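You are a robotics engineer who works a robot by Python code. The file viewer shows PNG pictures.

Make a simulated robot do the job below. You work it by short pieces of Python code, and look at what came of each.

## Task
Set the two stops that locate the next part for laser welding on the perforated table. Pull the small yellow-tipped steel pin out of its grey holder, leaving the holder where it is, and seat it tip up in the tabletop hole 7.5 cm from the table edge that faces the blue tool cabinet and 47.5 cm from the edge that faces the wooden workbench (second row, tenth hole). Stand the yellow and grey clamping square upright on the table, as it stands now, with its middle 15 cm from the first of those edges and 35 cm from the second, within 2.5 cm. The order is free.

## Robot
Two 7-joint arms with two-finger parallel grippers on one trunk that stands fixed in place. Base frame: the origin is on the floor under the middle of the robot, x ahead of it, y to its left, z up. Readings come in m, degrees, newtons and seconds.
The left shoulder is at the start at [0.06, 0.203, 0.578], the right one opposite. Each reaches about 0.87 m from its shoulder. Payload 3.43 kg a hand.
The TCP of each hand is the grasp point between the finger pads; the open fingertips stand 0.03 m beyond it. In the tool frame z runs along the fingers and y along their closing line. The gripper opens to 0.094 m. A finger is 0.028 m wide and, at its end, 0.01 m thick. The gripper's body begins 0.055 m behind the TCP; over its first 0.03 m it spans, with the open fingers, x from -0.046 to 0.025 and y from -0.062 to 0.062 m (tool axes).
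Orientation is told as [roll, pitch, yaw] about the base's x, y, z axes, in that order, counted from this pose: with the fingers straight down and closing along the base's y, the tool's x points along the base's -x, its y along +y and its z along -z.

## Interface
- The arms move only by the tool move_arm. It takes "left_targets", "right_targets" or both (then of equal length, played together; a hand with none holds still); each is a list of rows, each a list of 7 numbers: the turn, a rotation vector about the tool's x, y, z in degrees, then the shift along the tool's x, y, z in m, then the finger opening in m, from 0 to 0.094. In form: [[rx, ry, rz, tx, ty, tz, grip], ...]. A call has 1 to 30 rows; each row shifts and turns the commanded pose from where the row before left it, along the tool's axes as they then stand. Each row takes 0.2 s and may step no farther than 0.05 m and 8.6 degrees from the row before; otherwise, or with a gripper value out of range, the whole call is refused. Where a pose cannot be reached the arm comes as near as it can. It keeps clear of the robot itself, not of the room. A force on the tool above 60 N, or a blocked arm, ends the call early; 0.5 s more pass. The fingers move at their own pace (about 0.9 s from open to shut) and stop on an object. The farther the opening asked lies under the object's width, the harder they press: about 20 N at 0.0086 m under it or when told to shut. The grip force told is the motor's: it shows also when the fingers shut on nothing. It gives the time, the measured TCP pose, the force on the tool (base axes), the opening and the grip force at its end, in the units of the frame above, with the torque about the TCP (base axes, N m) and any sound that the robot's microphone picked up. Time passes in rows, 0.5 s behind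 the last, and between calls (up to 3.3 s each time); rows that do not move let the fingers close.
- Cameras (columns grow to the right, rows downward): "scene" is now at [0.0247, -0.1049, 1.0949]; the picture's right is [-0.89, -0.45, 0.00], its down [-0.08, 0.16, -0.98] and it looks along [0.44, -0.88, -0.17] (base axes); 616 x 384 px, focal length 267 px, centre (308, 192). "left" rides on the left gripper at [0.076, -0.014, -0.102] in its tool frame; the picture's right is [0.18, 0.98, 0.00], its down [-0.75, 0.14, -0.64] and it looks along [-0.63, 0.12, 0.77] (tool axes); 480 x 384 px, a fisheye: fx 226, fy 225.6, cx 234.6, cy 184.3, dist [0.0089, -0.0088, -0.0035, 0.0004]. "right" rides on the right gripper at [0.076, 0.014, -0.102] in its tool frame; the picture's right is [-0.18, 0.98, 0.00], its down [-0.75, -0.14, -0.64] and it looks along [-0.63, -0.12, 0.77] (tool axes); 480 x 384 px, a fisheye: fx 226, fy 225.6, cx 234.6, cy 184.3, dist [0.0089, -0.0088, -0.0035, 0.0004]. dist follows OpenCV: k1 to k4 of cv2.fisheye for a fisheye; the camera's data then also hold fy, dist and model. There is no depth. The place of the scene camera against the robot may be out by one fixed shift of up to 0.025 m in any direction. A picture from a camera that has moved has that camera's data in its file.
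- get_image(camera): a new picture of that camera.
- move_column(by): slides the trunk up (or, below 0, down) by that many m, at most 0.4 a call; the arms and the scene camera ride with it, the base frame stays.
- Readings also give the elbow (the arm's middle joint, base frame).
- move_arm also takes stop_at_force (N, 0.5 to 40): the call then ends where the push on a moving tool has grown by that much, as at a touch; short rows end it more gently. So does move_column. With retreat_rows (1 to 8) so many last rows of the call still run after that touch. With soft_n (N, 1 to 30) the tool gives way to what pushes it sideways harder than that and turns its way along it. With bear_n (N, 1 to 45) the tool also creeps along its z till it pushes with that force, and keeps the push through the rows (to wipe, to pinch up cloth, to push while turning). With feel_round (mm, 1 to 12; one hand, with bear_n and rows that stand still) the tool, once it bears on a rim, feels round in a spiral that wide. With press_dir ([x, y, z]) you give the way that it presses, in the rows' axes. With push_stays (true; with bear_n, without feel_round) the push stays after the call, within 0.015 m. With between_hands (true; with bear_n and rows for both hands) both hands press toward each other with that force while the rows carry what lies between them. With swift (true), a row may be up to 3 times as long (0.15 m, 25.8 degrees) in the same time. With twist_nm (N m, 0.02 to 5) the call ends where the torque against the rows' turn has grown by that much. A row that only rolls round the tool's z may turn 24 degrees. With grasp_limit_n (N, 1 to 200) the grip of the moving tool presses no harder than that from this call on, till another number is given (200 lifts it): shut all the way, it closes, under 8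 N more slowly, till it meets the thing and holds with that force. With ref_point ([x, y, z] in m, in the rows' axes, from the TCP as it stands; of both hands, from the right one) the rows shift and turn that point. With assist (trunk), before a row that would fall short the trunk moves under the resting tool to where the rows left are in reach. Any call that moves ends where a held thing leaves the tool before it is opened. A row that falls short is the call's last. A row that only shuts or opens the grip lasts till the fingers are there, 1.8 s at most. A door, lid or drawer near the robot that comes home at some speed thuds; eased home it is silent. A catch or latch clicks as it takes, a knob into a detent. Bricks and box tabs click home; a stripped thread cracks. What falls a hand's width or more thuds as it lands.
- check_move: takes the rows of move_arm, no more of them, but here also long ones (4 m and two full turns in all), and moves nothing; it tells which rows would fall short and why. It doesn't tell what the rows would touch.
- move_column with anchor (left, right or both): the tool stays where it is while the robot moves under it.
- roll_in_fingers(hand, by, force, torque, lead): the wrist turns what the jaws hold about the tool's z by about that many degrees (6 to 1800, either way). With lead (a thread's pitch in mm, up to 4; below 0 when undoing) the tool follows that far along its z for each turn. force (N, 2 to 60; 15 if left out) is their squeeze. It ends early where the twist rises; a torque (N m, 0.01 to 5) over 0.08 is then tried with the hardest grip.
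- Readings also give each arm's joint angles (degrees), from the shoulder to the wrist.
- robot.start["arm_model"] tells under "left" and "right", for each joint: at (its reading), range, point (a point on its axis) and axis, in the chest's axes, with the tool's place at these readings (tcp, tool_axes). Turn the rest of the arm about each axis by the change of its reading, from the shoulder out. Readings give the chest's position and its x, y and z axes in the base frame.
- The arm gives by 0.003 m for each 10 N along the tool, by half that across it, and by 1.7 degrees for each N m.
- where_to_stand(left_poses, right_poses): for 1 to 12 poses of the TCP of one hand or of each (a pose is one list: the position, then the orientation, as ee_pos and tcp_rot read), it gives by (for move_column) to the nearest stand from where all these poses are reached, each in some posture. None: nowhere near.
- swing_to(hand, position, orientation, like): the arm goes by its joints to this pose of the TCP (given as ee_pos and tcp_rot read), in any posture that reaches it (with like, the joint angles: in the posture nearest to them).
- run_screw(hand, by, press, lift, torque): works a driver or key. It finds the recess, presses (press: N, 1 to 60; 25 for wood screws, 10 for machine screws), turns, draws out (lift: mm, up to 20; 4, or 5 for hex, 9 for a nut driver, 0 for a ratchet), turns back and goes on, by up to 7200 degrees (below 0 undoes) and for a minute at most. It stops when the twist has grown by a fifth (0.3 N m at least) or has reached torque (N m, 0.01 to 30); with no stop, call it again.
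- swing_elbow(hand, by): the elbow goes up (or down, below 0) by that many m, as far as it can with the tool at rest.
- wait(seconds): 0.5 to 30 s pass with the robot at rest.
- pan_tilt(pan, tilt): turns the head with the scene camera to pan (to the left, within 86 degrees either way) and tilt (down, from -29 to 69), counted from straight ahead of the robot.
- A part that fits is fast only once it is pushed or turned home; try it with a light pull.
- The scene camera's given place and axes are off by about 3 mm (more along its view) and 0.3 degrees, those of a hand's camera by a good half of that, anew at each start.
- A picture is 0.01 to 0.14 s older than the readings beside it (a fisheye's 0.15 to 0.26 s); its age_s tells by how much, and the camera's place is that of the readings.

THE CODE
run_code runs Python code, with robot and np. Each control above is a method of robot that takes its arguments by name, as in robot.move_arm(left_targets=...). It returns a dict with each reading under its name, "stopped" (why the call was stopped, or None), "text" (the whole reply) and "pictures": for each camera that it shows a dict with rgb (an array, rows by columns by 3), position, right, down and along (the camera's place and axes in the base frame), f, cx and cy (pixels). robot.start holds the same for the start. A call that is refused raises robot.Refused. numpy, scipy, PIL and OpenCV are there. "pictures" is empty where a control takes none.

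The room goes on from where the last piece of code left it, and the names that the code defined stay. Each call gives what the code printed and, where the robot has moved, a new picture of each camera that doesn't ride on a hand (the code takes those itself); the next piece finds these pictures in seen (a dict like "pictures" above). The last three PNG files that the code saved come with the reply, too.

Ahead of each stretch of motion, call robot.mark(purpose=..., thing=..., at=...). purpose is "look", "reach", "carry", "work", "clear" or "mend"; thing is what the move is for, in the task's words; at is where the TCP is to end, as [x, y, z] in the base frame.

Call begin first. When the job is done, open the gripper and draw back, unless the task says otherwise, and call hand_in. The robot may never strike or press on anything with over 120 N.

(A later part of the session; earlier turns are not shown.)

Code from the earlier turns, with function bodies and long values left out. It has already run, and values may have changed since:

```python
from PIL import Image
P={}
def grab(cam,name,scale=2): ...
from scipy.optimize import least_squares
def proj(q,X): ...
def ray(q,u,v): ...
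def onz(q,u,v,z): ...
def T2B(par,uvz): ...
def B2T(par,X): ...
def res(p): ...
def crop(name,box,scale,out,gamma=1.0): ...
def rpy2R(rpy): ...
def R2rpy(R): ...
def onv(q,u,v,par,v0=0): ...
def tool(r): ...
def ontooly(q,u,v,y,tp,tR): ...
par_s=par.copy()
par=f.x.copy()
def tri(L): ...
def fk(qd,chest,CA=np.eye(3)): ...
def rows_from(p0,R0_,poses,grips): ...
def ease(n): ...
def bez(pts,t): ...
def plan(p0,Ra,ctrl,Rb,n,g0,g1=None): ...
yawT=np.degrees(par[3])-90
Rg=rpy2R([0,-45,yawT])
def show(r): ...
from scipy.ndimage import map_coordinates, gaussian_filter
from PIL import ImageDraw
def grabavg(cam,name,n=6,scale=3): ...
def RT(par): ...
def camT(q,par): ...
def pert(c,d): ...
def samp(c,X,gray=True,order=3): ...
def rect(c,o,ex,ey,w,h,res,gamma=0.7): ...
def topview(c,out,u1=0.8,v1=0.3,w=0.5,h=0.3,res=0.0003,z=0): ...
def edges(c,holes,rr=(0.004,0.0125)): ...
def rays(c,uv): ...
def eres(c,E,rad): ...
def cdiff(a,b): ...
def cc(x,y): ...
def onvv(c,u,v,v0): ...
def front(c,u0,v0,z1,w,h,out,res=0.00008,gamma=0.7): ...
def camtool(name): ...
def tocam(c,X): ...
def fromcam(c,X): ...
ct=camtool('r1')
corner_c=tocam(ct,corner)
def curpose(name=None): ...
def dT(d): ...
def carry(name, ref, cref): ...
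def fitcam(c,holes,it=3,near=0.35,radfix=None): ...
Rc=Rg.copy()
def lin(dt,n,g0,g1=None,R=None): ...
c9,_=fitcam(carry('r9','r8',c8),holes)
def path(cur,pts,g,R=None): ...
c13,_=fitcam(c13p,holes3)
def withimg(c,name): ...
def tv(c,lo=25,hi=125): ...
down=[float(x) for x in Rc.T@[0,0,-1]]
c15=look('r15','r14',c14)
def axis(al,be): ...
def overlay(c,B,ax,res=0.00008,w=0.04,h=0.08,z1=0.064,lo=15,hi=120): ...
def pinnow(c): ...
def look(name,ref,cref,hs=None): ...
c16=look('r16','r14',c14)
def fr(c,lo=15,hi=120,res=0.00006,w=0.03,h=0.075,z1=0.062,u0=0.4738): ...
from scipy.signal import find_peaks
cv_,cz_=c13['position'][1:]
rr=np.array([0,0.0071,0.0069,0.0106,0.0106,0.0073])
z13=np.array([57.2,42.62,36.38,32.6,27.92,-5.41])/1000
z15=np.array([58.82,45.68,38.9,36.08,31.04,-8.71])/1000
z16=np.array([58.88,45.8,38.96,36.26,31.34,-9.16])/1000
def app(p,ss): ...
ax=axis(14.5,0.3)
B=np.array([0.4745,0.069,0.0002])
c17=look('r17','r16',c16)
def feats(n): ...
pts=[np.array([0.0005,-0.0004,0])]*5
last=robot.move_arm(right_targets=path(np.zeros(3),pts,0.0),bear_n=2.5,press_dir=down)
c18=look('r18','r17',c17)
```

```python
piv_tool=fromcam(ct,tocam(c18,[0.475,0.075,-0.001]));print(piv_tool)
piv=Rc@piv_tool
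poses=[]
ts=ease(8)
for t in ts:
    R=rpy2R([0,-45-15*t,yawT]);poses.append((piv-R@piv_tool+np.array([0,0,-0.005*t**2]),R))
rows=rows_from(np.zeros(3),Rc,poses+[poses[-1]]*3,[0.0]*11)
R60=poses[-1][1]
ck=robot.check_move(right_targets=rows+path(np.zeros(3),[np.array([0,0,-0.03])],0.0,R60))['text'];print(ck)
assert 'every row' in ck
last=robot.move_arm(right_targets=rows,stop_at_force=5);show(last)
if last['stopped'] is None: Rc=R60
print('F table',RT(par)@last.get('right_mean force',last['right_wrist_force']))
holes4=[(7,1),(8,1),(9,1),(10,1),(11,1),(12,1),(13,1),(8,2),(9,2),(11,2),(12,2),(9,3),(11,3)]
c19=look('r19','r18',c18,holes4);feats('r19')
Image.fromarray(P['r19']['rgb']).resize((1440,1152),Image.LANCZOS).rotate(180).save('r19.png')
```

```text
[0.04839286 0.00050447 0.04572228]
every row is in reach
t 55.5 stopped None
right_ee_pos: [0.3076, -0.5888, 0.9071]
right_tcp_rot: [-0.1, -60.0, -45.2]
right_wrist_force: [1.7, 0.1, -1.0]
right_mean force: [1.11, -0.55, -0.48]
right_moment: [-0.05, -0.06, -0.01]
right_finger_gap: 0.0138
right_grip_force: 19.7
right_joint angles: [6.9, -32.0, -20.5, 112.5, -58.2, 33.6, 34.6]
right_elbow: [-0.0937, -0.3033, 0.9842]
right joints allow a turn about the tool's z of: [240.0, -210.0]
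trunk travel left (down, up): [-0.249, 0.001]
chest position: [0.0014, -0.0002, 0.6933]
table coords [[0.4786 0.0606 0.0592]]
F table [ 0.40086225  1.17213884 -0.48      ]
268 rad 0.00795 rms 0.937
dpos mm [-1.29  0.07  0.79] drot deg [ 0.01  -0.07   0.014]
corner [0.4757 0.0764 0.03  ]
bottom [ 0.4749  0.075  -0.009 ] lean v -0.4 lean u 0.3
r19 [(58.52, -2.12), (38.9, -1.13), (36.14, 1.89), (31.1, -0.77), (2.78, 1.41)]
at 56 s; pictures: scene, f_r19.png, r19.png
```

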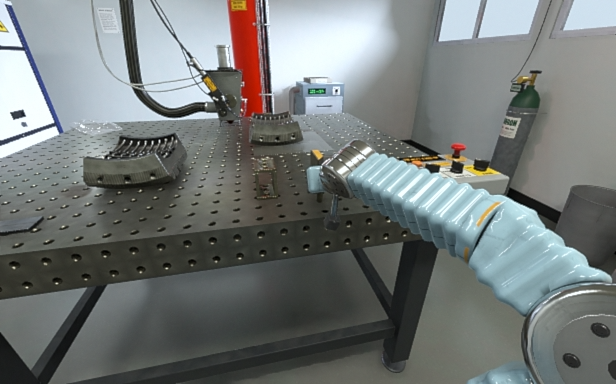

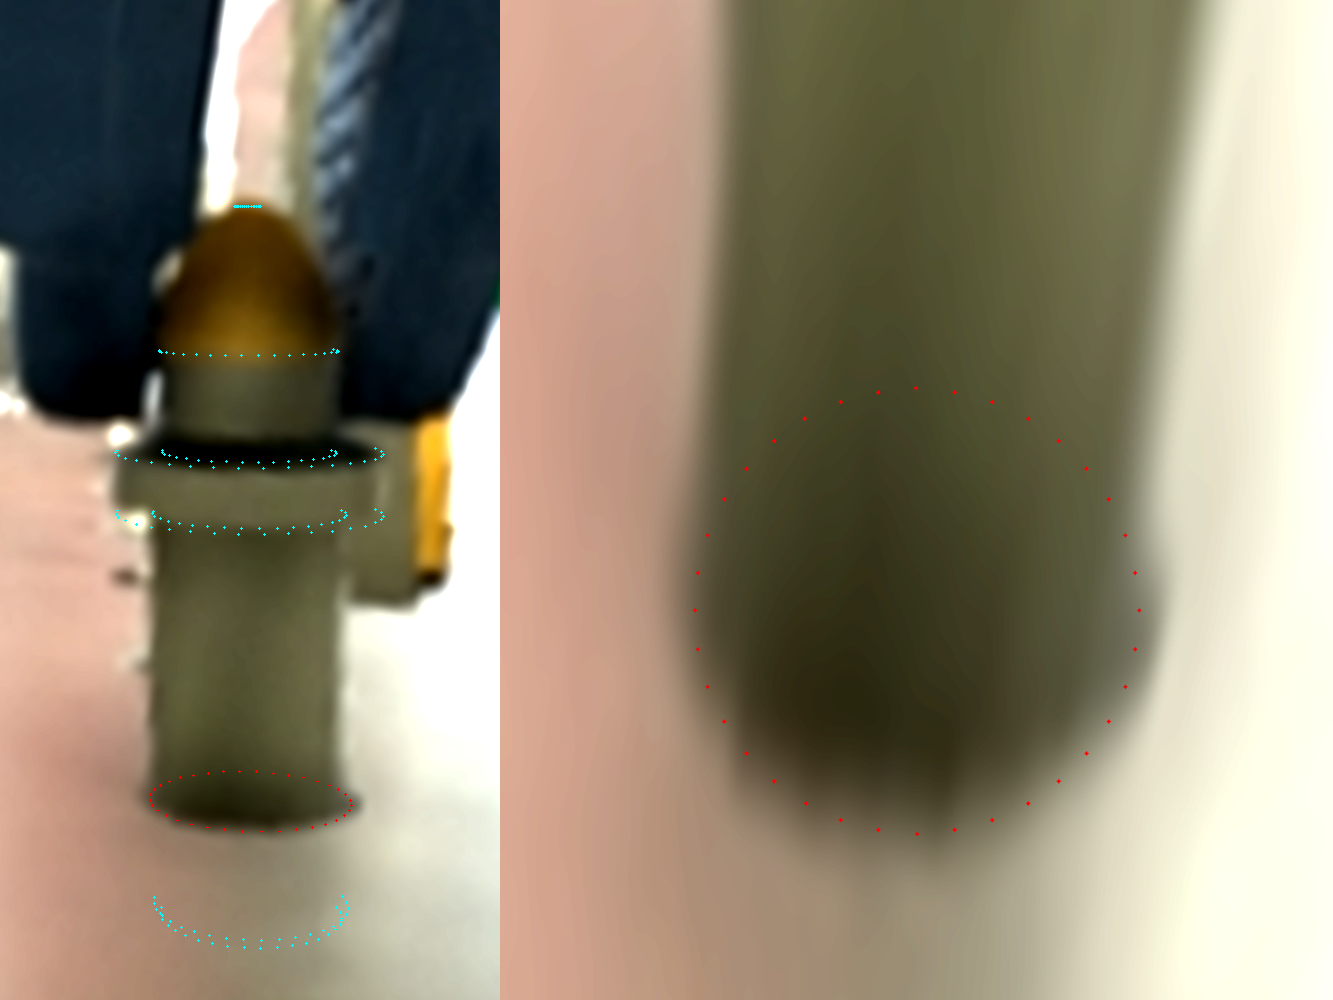

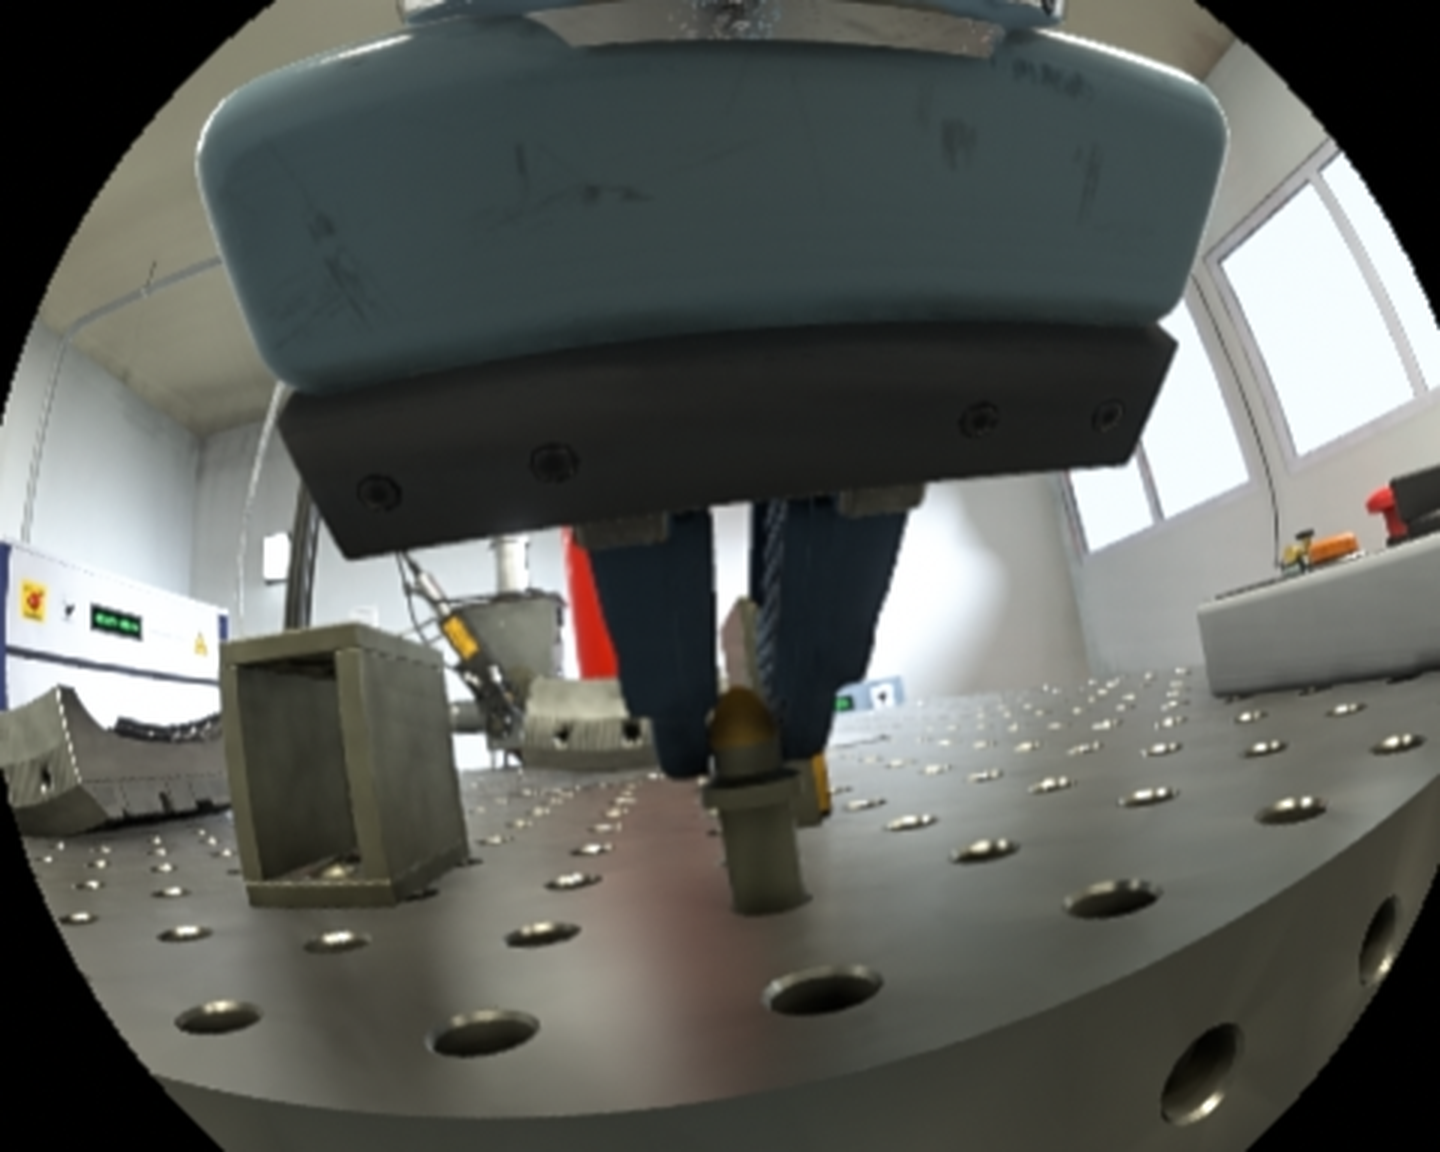

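```python
down=[float(x) for x in Rc.T@[0,0,-1]]
robot.mark(purpose="work", thing="yellow-tipped steel pin", at=[float(x) for x in np.array(last['right_ee_pos'])+[0,0,-0.023]])
pts=[np.array([0.0001,0.0005,-0.003*k]) for k in range(1,8)]
last=robot.move_arm(right_targets=path(np.zeros(3),pts,0.0),stop_at_force=8);show(last)
if last['stopped'] is None:
    last=robot.move_arm(right_targets=[[0,0,0,0,0,0,0.0]]*6,bear_n=10,press_dir=down);show(last)
print('F table',RT(par)@last.get('right_mean force',last['right_wrist_force']))
grabavg('right','r20',scale=0)
c20=carry('r20','r19',c19);pinnow(c20)
front(c20,0.475,0.075,0.045,0.07,0.06,'f20.png',gamma=0.55);feats('r20')
Image.fromarray(P['r20']['rgb']).resize((1440,1152),Image.LANCZOS).rotate(180).save('r20.png')
```

```text
t 57.3 stopped None
right_ee_pos: [0.3073, -0.5915, 0.8869]
right_tcp_rot: [0.0, -59.7, -45.4]
right_wrist_force: [0.9, 1.5, -0.8]
right_moment: [0.06, -0.02, 0.02]
right_finger_gap: 0.0138
right_grip_force: 19.8
right_joint angles: [8.7, -31.7, -21.6, 115.5, -60.1, 29.7, 36.7]
right_elbow: [-0.0913, -0.2971, 0.9882]
right joints allow a turn about the tool's z of: [240.0, -220.0]
trunk travel left (down, up): [-0.249, 0.001]
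chest position: [0.0014, -0.0001, 0.6933]
table coords [[0.4764 0.0623 0.039 ]]
t 58.6 stopped None
right_ee_pos: [0.3075, -0.5911, 0.882]
right_tcp_rot: [-0.2, -60.5, -45.0]
right_wrist_force: [3.3, -2.5, 8.5]
right_mean force: [2.57, -1.34, 5.84]
right_moment: [-0.13, -0.15, 0.02]
right_finger_gap: 0.0138
right_grip_force: 20.1
right_joint angles: [9.8, -31.5, -21.5, 116.7, -61.5, 27.7, 38.1]
right_elbow: [-0.0893, -0.2956, 0.9858]
right joints allow a turn about the tool's z of: [240.0, -220.0]
trunk travel left (down, up): [-0.249, 0.001]
chest position: [0.0013, 0.0001, 0.6933]
table coords [[0.4769 0.0621 0.0341]]
F table [0.88124212 2.7611433  5.84      ]
bottom [ 0.4732  0.0767 -0.0318] lean v -1.0 lean u 0.3
r20 [(58.82, -1.58), (39.56, -1.36), (36.92, 0.87), (32.12, 1.71), (25.82, 4.78), (22.94, -4.3), (20.66, 1.89), (11.3, -0.37)]
at 59 s; pictures: scene, f20.png, r20.png
```

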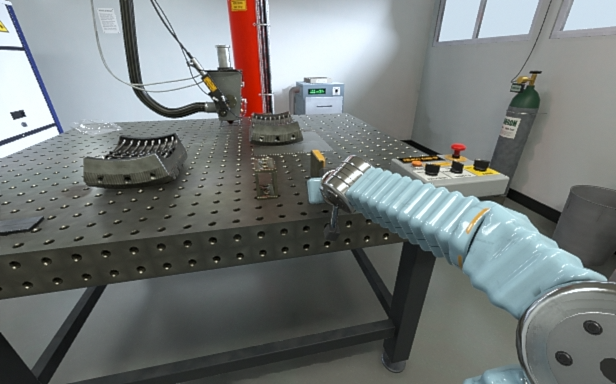

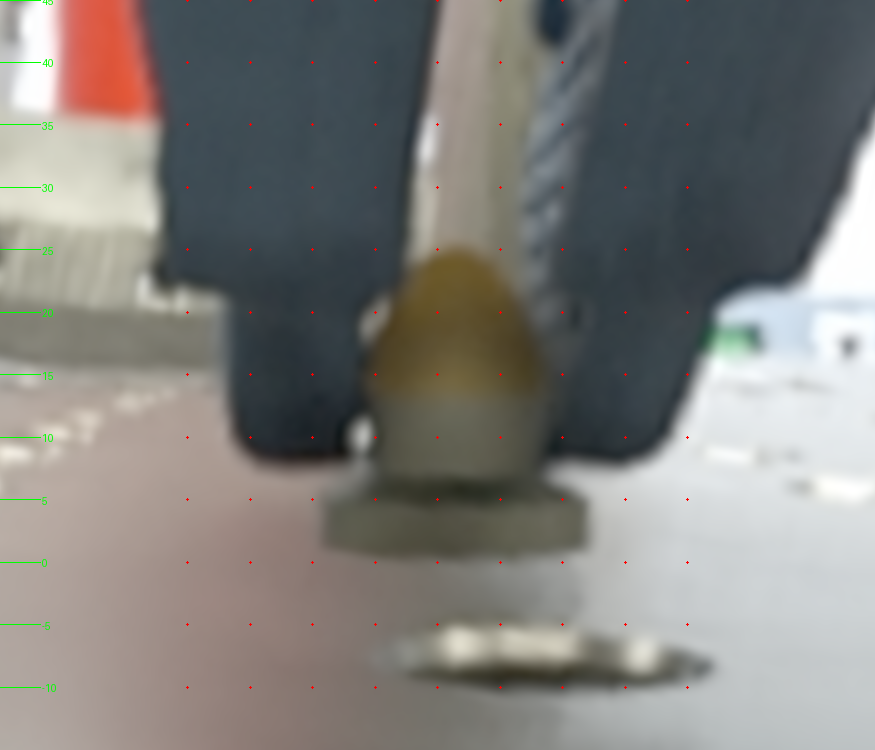

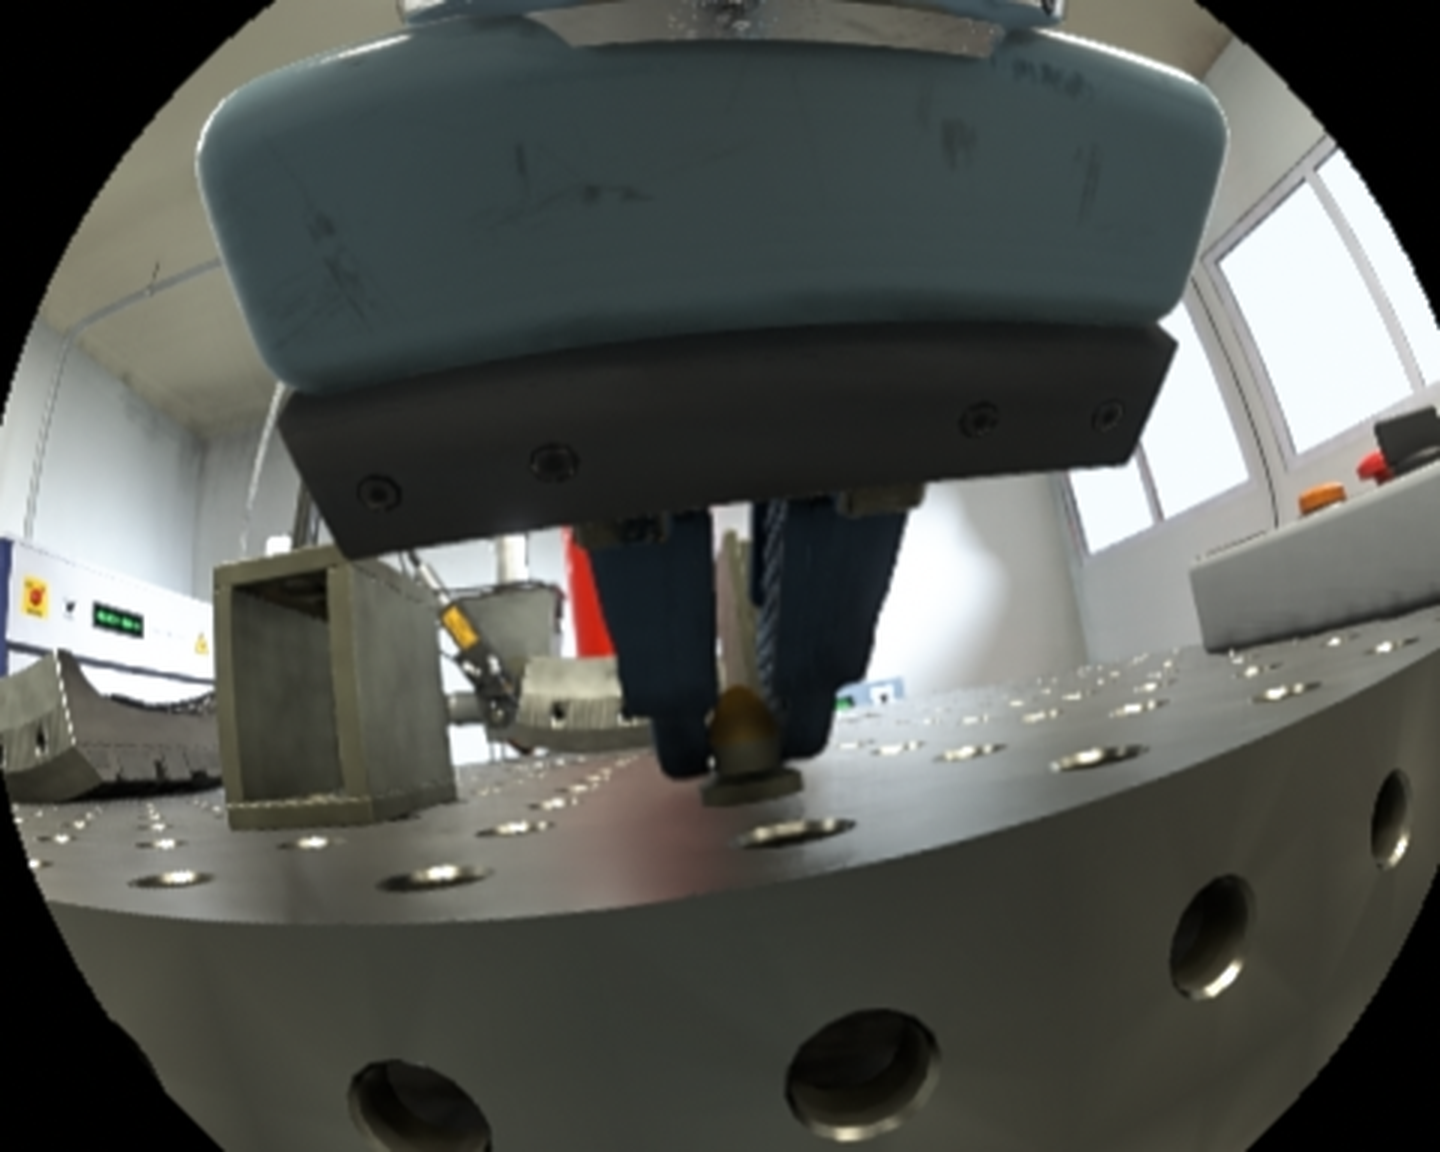

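```python
def sideview(c,u0,v0,w,z1,h,out,res=0.00012):
    I=rect(c,[u0,v0+w,z1],[0,-1,0],[0,0,-1],w,h,res,0.6);D=ImageDraw.Draw(I)
    for z in np.arange(0,z1,0.01):
        y=(z1-z)/res;D.text((2,y-5),f'{z*1000:.0f}',fill=(0,255,0))
        for v in np.arange(v0,v0+w,0.01):
            x=(v0+w-v)/res;D.ellipse([x-1,y-1,x+1,y+1],fill=(255,0,0))
            if z==0: D.text((x-8,y+8),f'{v*1000:.0f}',fill=(0,255,0))
    I.save(out)
sideview(c9,0.461,0.11,0.15,0.1,0.115,'c1.png')
front(c9,0.452,0.1524,0.1,0.07,0.11,'c2.png',res=0.0001)
# control box
for uv in ((1195,432),(965,262)):
    print(B2T(par_s,onz(P['s4'],230+uv[0]/6,130+uv[1]/6,par_s[2])).round(3))
```

```text
[[0.214 0.014 0.   ]]
[[0.221 0.197 0.   ]]
at 59 s; pictures: c1.png, c2.png
```

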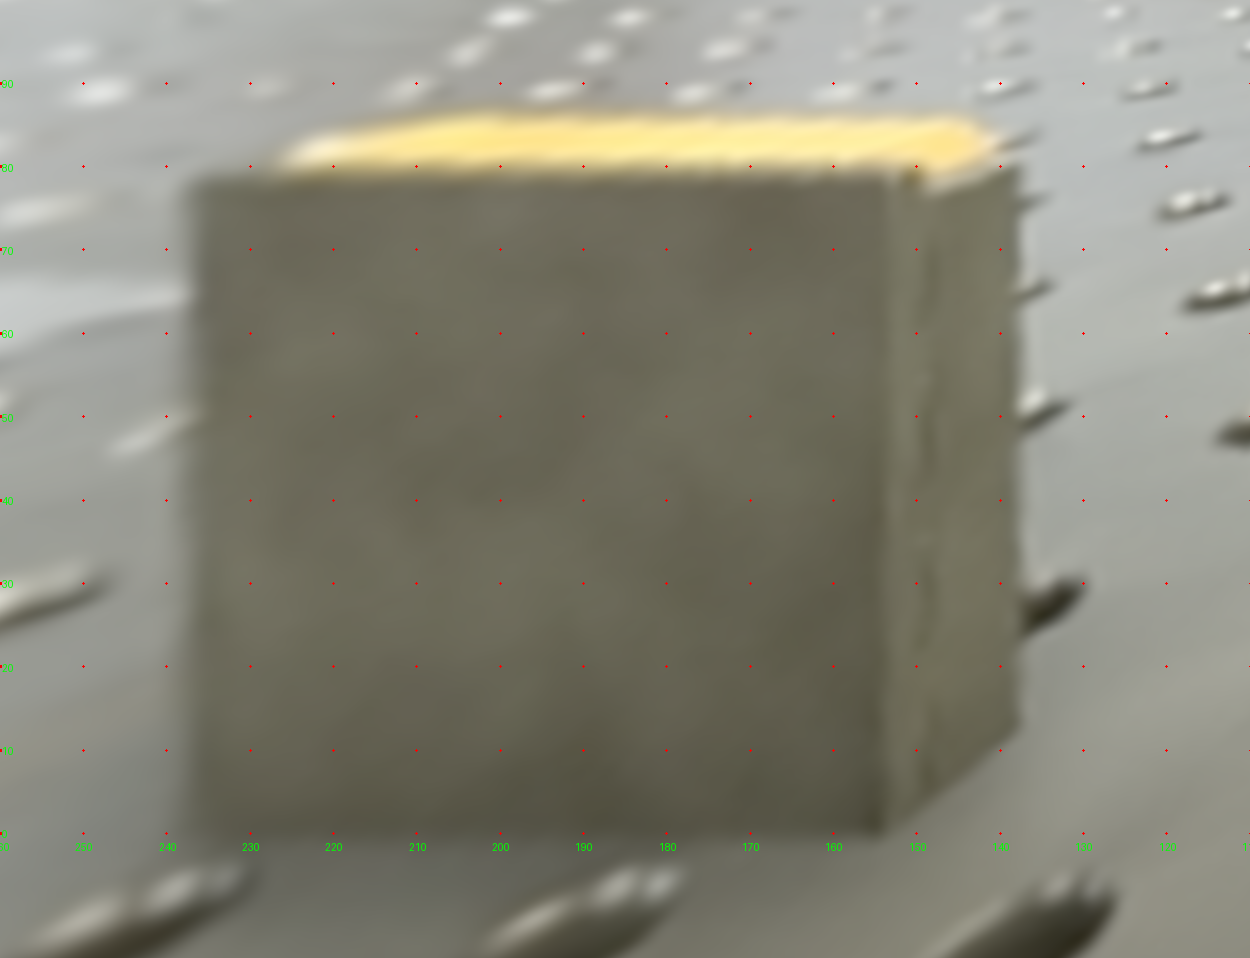

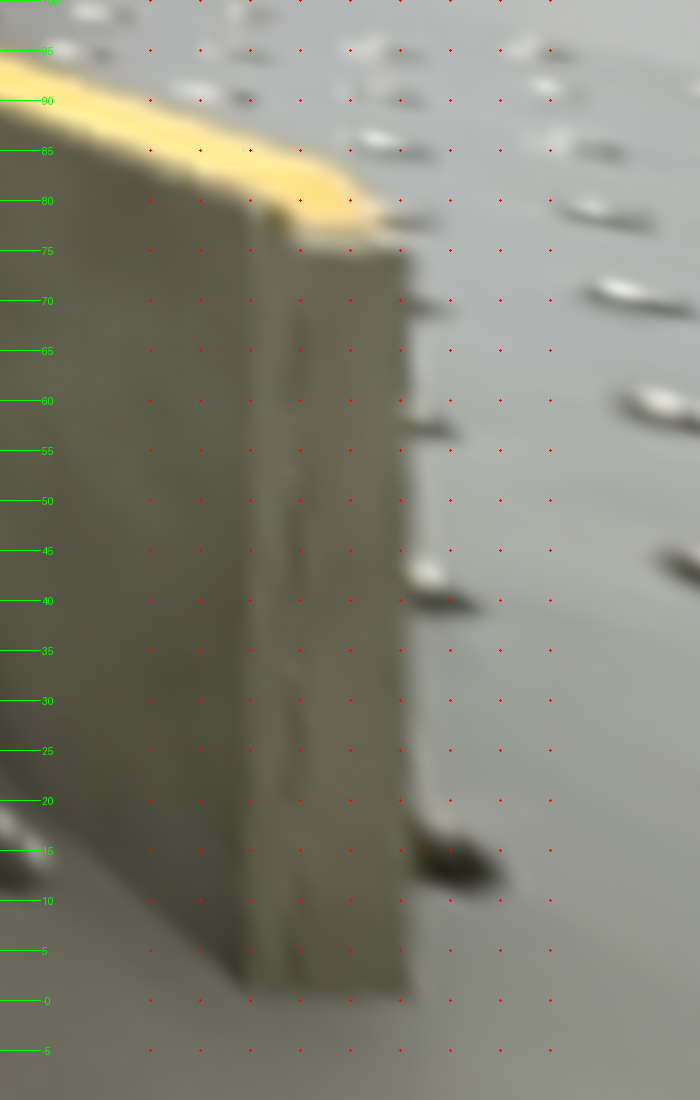

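```python
off=np.array([0.0027,0.0027,0])
def V2B(p): return [float(x) for x in T2B(par,np.array(p)+off)[0]]
cur=np.array([0.4745,0.0594,0.0335])
pre=np.array([0.4555,0.095,0.098])
robot.mark(purpose="clear", thing="yellow-tipped steel pin", at=V2B(pre))
p1=cur+[0,0,0.0025]
poses=[(dT(p1),Rc),(dT(p1),Rc)];gr=[0.035,0.035]
for t in ease(6):
    poses.append((dT(bez([p1,p1+[0,0,0.045],pre-[-0.006,0.02,0.003],pre],t)),rpy2R([0,-60+15*t,yawT])));gr.append(0.035+0.025*t)
rows=rows_from(dT(cur),Rc,poses,gr)
ck=robot.check_move(right_targets=rows+path(pre,[np.array(p) for p in([0.4515,0.191,0.068],[0.4515,0.191,0.088],[0.35,0.146,0.088],[0.35,0.146,0.066])],0.06,Rg))['text'];print(ck)
assert 'every row' in ck
last=robot.move_arm(right_targets=rows);show(last);Rc=Rg.copy()
grabavg('right','r21',scale=0)
c21=carry('r21','r17',c17)
Image.fromarray(P['r21']['rgb']).resize((1440,1152),Image.LANCZOS).rotate(180).save('r21.png')
```

```text
every row is in reach
t 60.8 stopped None
right_ee_pos: [0.319, -0.6304, 0.9429]
right_tcp_rot: [0.2, -45.1, -45.1]
right_wrist_force: [0.2, 0.4, 0.1]
right_moment: [-0.02, -0.01, -0.03]
right_finger_gap: 0.06
right_grip_force: 0.2
right_joint angles: [-5.2, -20.4, -31.4, 85.6, -38.4, 56.8, 13.1]
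right_elbow: [-0.0271, -0.3418, 0.9977]
right joints allow a turn about the tool's z of: [180.0, -200.0]
trunk travel left (down, up): [-0.249, 0.001]
chest position: [0.0014, -0.0003, 0.6933]
table coords [[0.4574 0.0981 0.095 ]]
at 61 s; pictures: scene, r21.png
```

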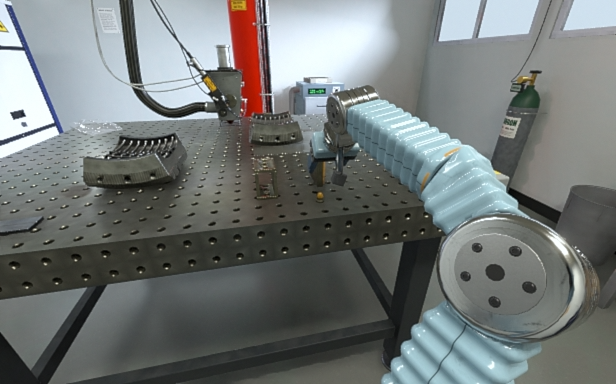

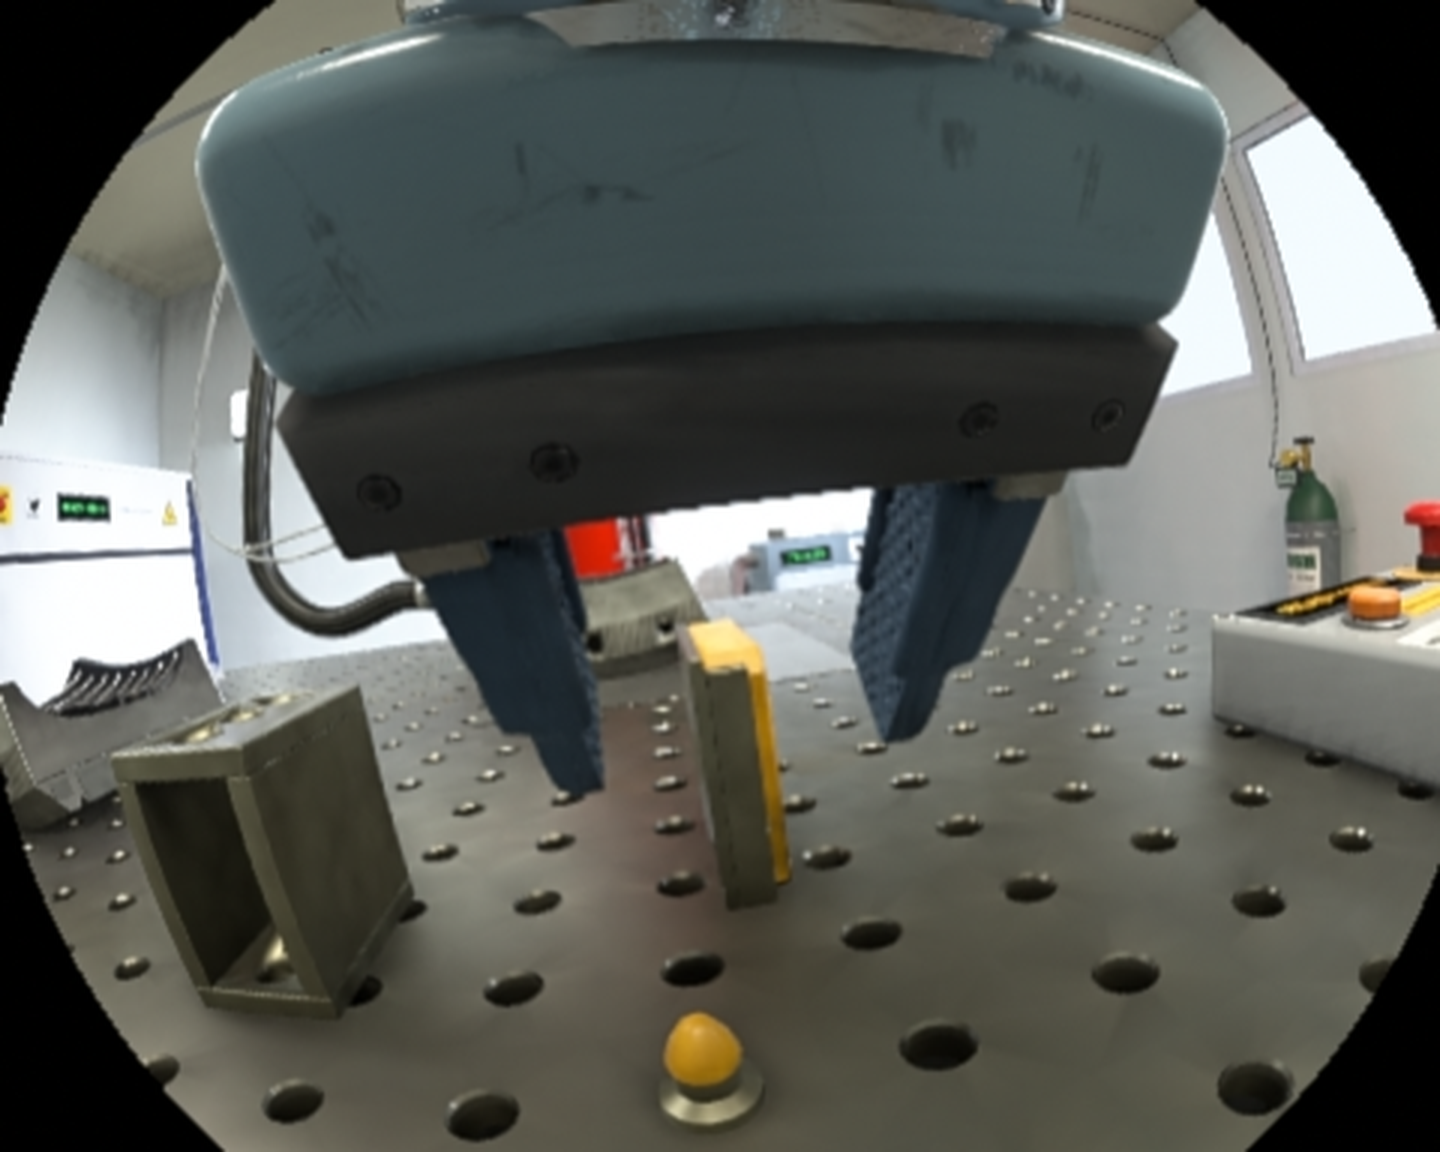

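```python
holes5=[(8,2),(9,2),(11,2),(12,2),(7,3),(8,3),(9,3),(10,3),(11,3),(7,4),(8,4),(10,4),(11,4),(7,5),(8,5),(11,5)]
holes5.remove((7,3))
c21,_=fitcam(c21,holes5,it=4)
print('corner',fromcam(c21,corner_c).round(4))
topview(c21,'t21.png',u1=0.68,v1=0.28,w=0.45,h=0.24,res=0.0003)
overlay(c21,[0.475,0.075,-0.032],axis(0,0),z1=0.045,h=0.07,hi=200).save('c1.png')
front(c21,0.452,0.156,0.1,0.07,0.11,'c2.png',res=0.0001)
```

```text
393 rad 0.00834 rms 0.577
corner [0.4549 0.1055 0.0628]
at 61 s; pictures: t21.png, c1.png, c2.png
```

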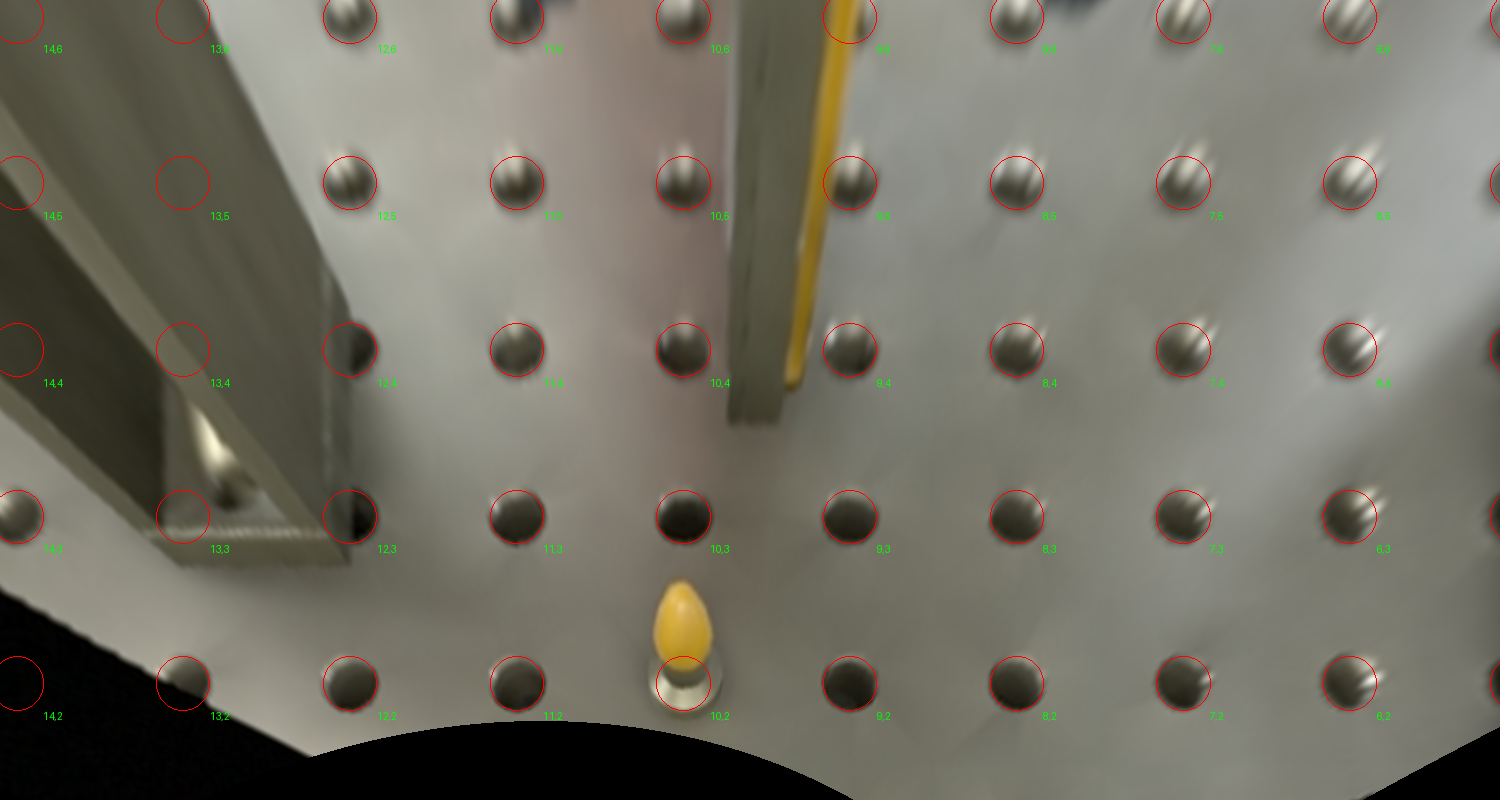

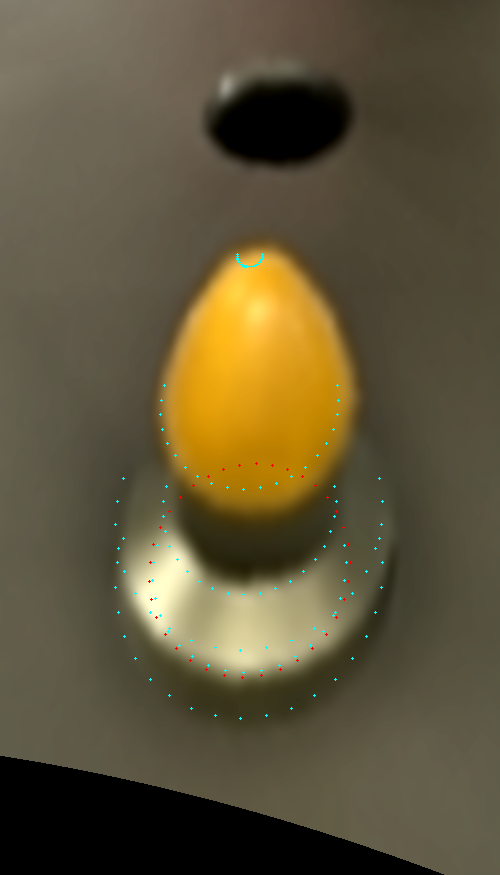

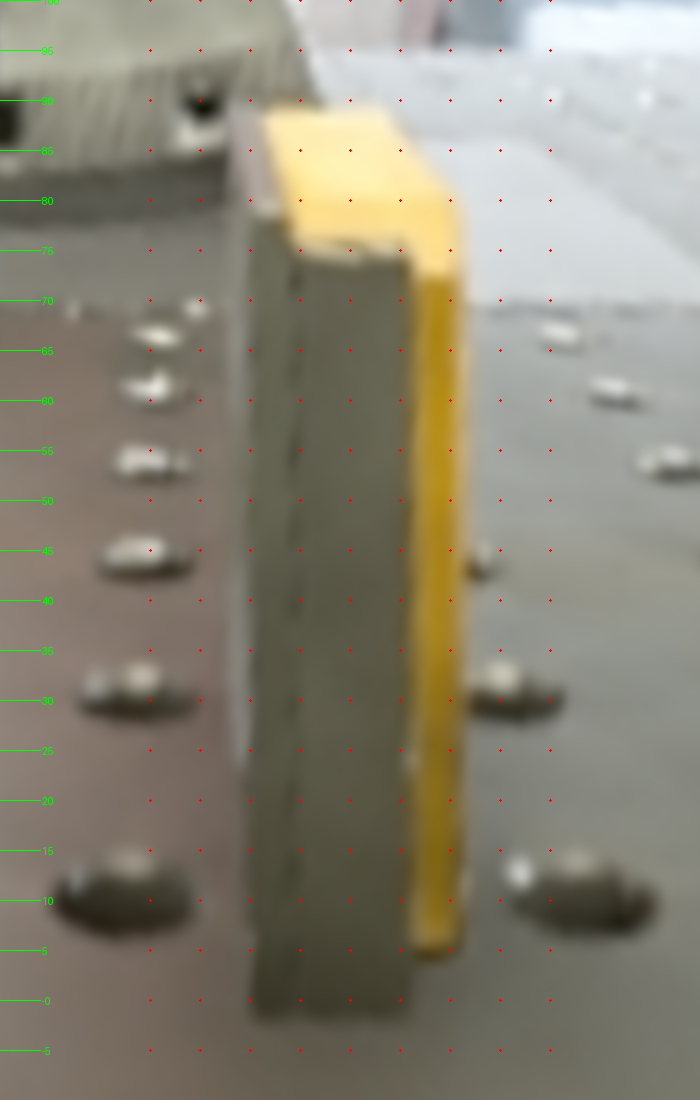

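```python
tcp_c=tocam(ct,[0,0.0006,0])
cur=fromcam(c21,tcp_c)+[-0.0004,0.0012,0.0005];print(cur)
gq=np.array([0.4513,0.191,0.068])
robot.mark(purpose="reach", thing="yellow and grey clamping square", at=V2B(gq))
pts=[bez([cur,np.array([0.4513,0.16,0.097]),gq],t) for t in ease(6)]
last=robot.move_arm(right_targets=path(cur,pts+[gq],[0.06,0.06,0.058,0.055,0.05,0.045,0.045]));show(last)
grabavg('right','r22',scale=0)
c22=carry('r22','r21',c21)
holes6=[(7,4),(8,4),(9,4),(10,4),(11,4),(7,5),(8,5),(10,5),(11,5),(12,5),(7,6),(8,6),(11,6)]
c22,_=fitcam(c22,holes6,it=4)
print('tcp',fromcam(c22,tcp_c).round(4))
Image.fromarray(P['r22']['rgb']).resize((1440,1152),Image.LANCZOS).rotate(180).save('r22.png')
```

```text
[0.45443308 0.09645854 0.09452929]
t 62.8 stopped None
right_ee_pos: [0.3827, -0.7002, 0.9168]
right_tcp_rot: [0.3, -45.1, -45.5]
right_wrist_force: [1.0, 0.0, -0.7]
right_moment: [0.03, 0.02, 0.03]
right_finger_gap: 0.0451
right_grip_force: 0.0
right_joint angles: [-9.3, 1.1, -58.6, 70.3, -6.1, 48.8, -8.2]
right_elbow: [0.0901, -0.3448, 1.0073]
right joints allow a turn about the tool's z of: [210.0, -160.0]
trunk travel left (down, up): [-0.249, 0.001]
chest position: [0.0016, -0.0004, 0.6933]
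table coords [[0.4534 0.1925 0.0689]]
358 rad 0.00807 rms 0.666
tcp [0.4513 0.1901 0.0672]
at 63 s; pictures: scene, r22.png
```

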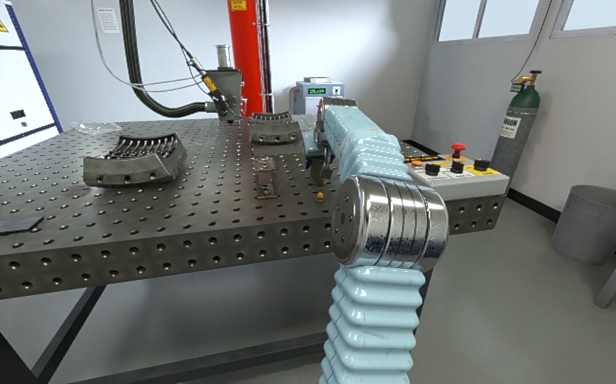

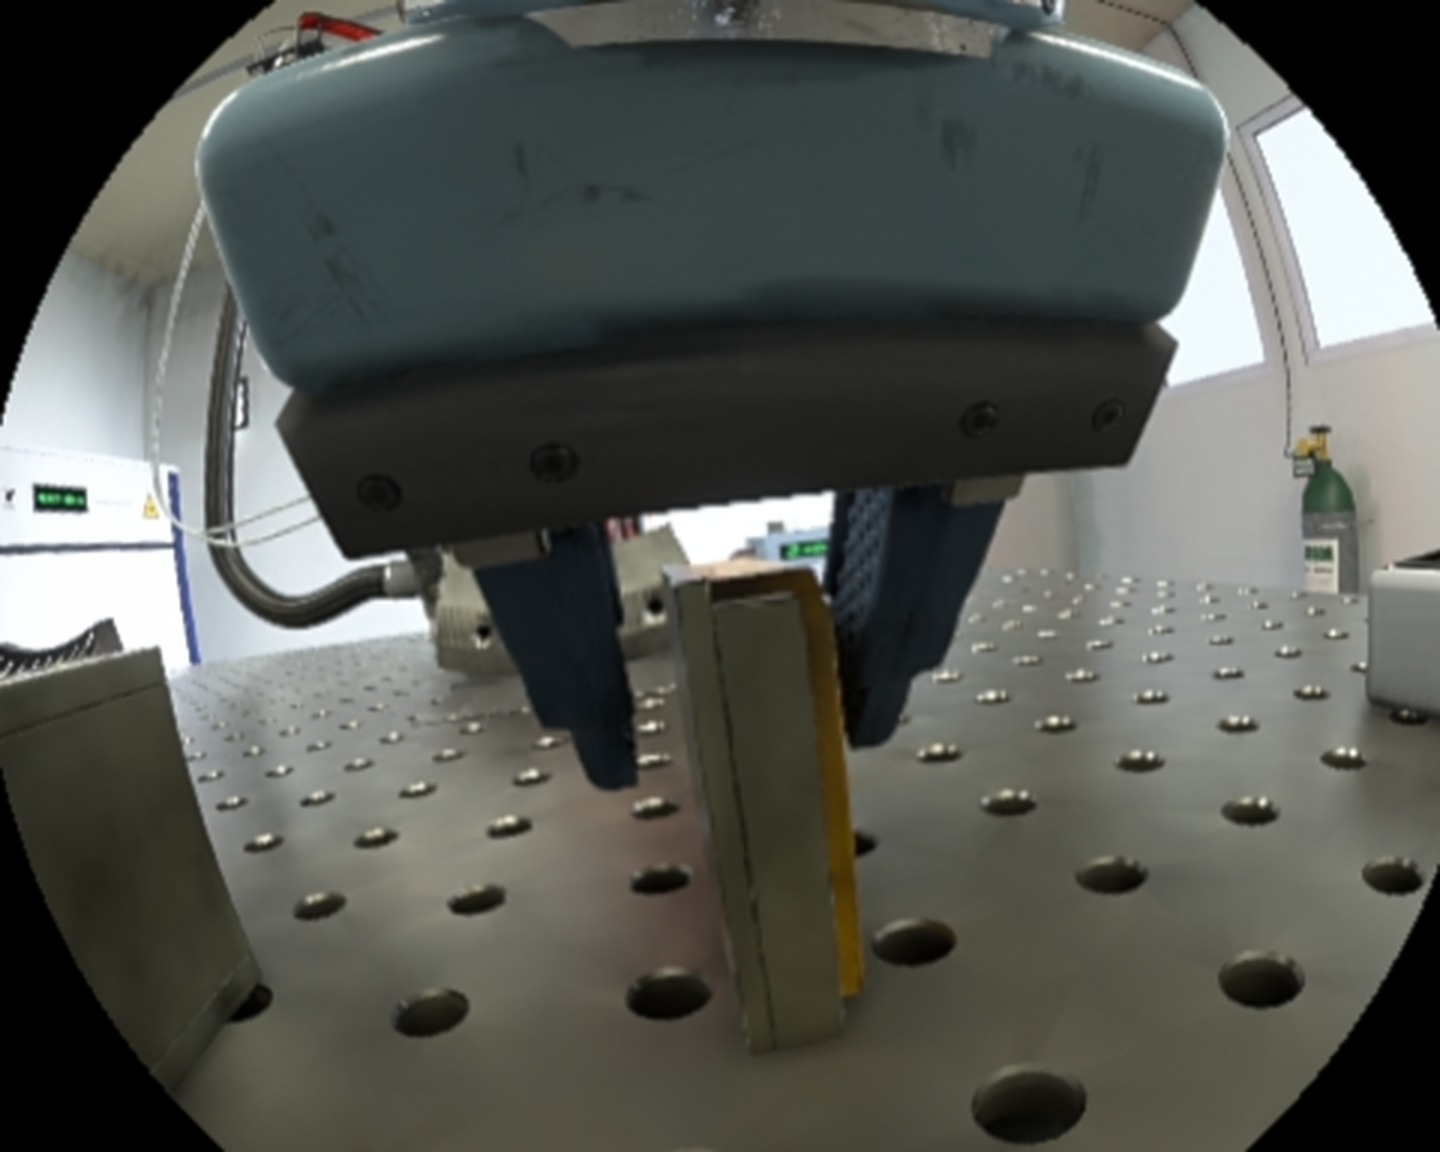

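```python
last=robot.move_arm(right_targets=[[0,0,0,0,0,0,0.0]]*2);show(last)
grabavg('right','r23',scale=0)
c23,_=fitcam(carry('r23','r22',c22),holes6,it=4)
print('tcp',fromcam(c23,tcp_c).round(4))
Image.fromarray(P['r23']['rgb']).resize((1440,1152),Image.LANCZOS).rotate(180).save('r23.png')
```

```text
t 64.8 stopped None
right_ee_pos: [0.3854, -0.7002, 0.9156]
right_tcp_rot: [0.1, -44.9, -45.3]
right_wrist_force: [-0.8, 0.0, 0.0]
right_mean force: [0.07, 0.65, -0.25]
right_moment: [-0.14, -0.02, -0.05]
right_finger_gap: 0.0269
right_grip_force: 20.2
right_joint angles: [-9.2, 1.3, -58.5, 70.1, -5.7, 49.0, -8.6]
right_elbow: [0.0909, -0.3474, 1.006]
right joints allow a turn about the tool's z of: [210.0, -160.0]
trunk travel left (down, up): [-0.249, 0.001]
chest position: [0.0017, -0.0006, 0.6933]
table coords [[0.4554 0.1944 0.0677]]
357 rad 0.00807 rms 0.6
tcp [0.4518 0.1912 0.0668]
at 65 s; pictures: scene, r23.png
```

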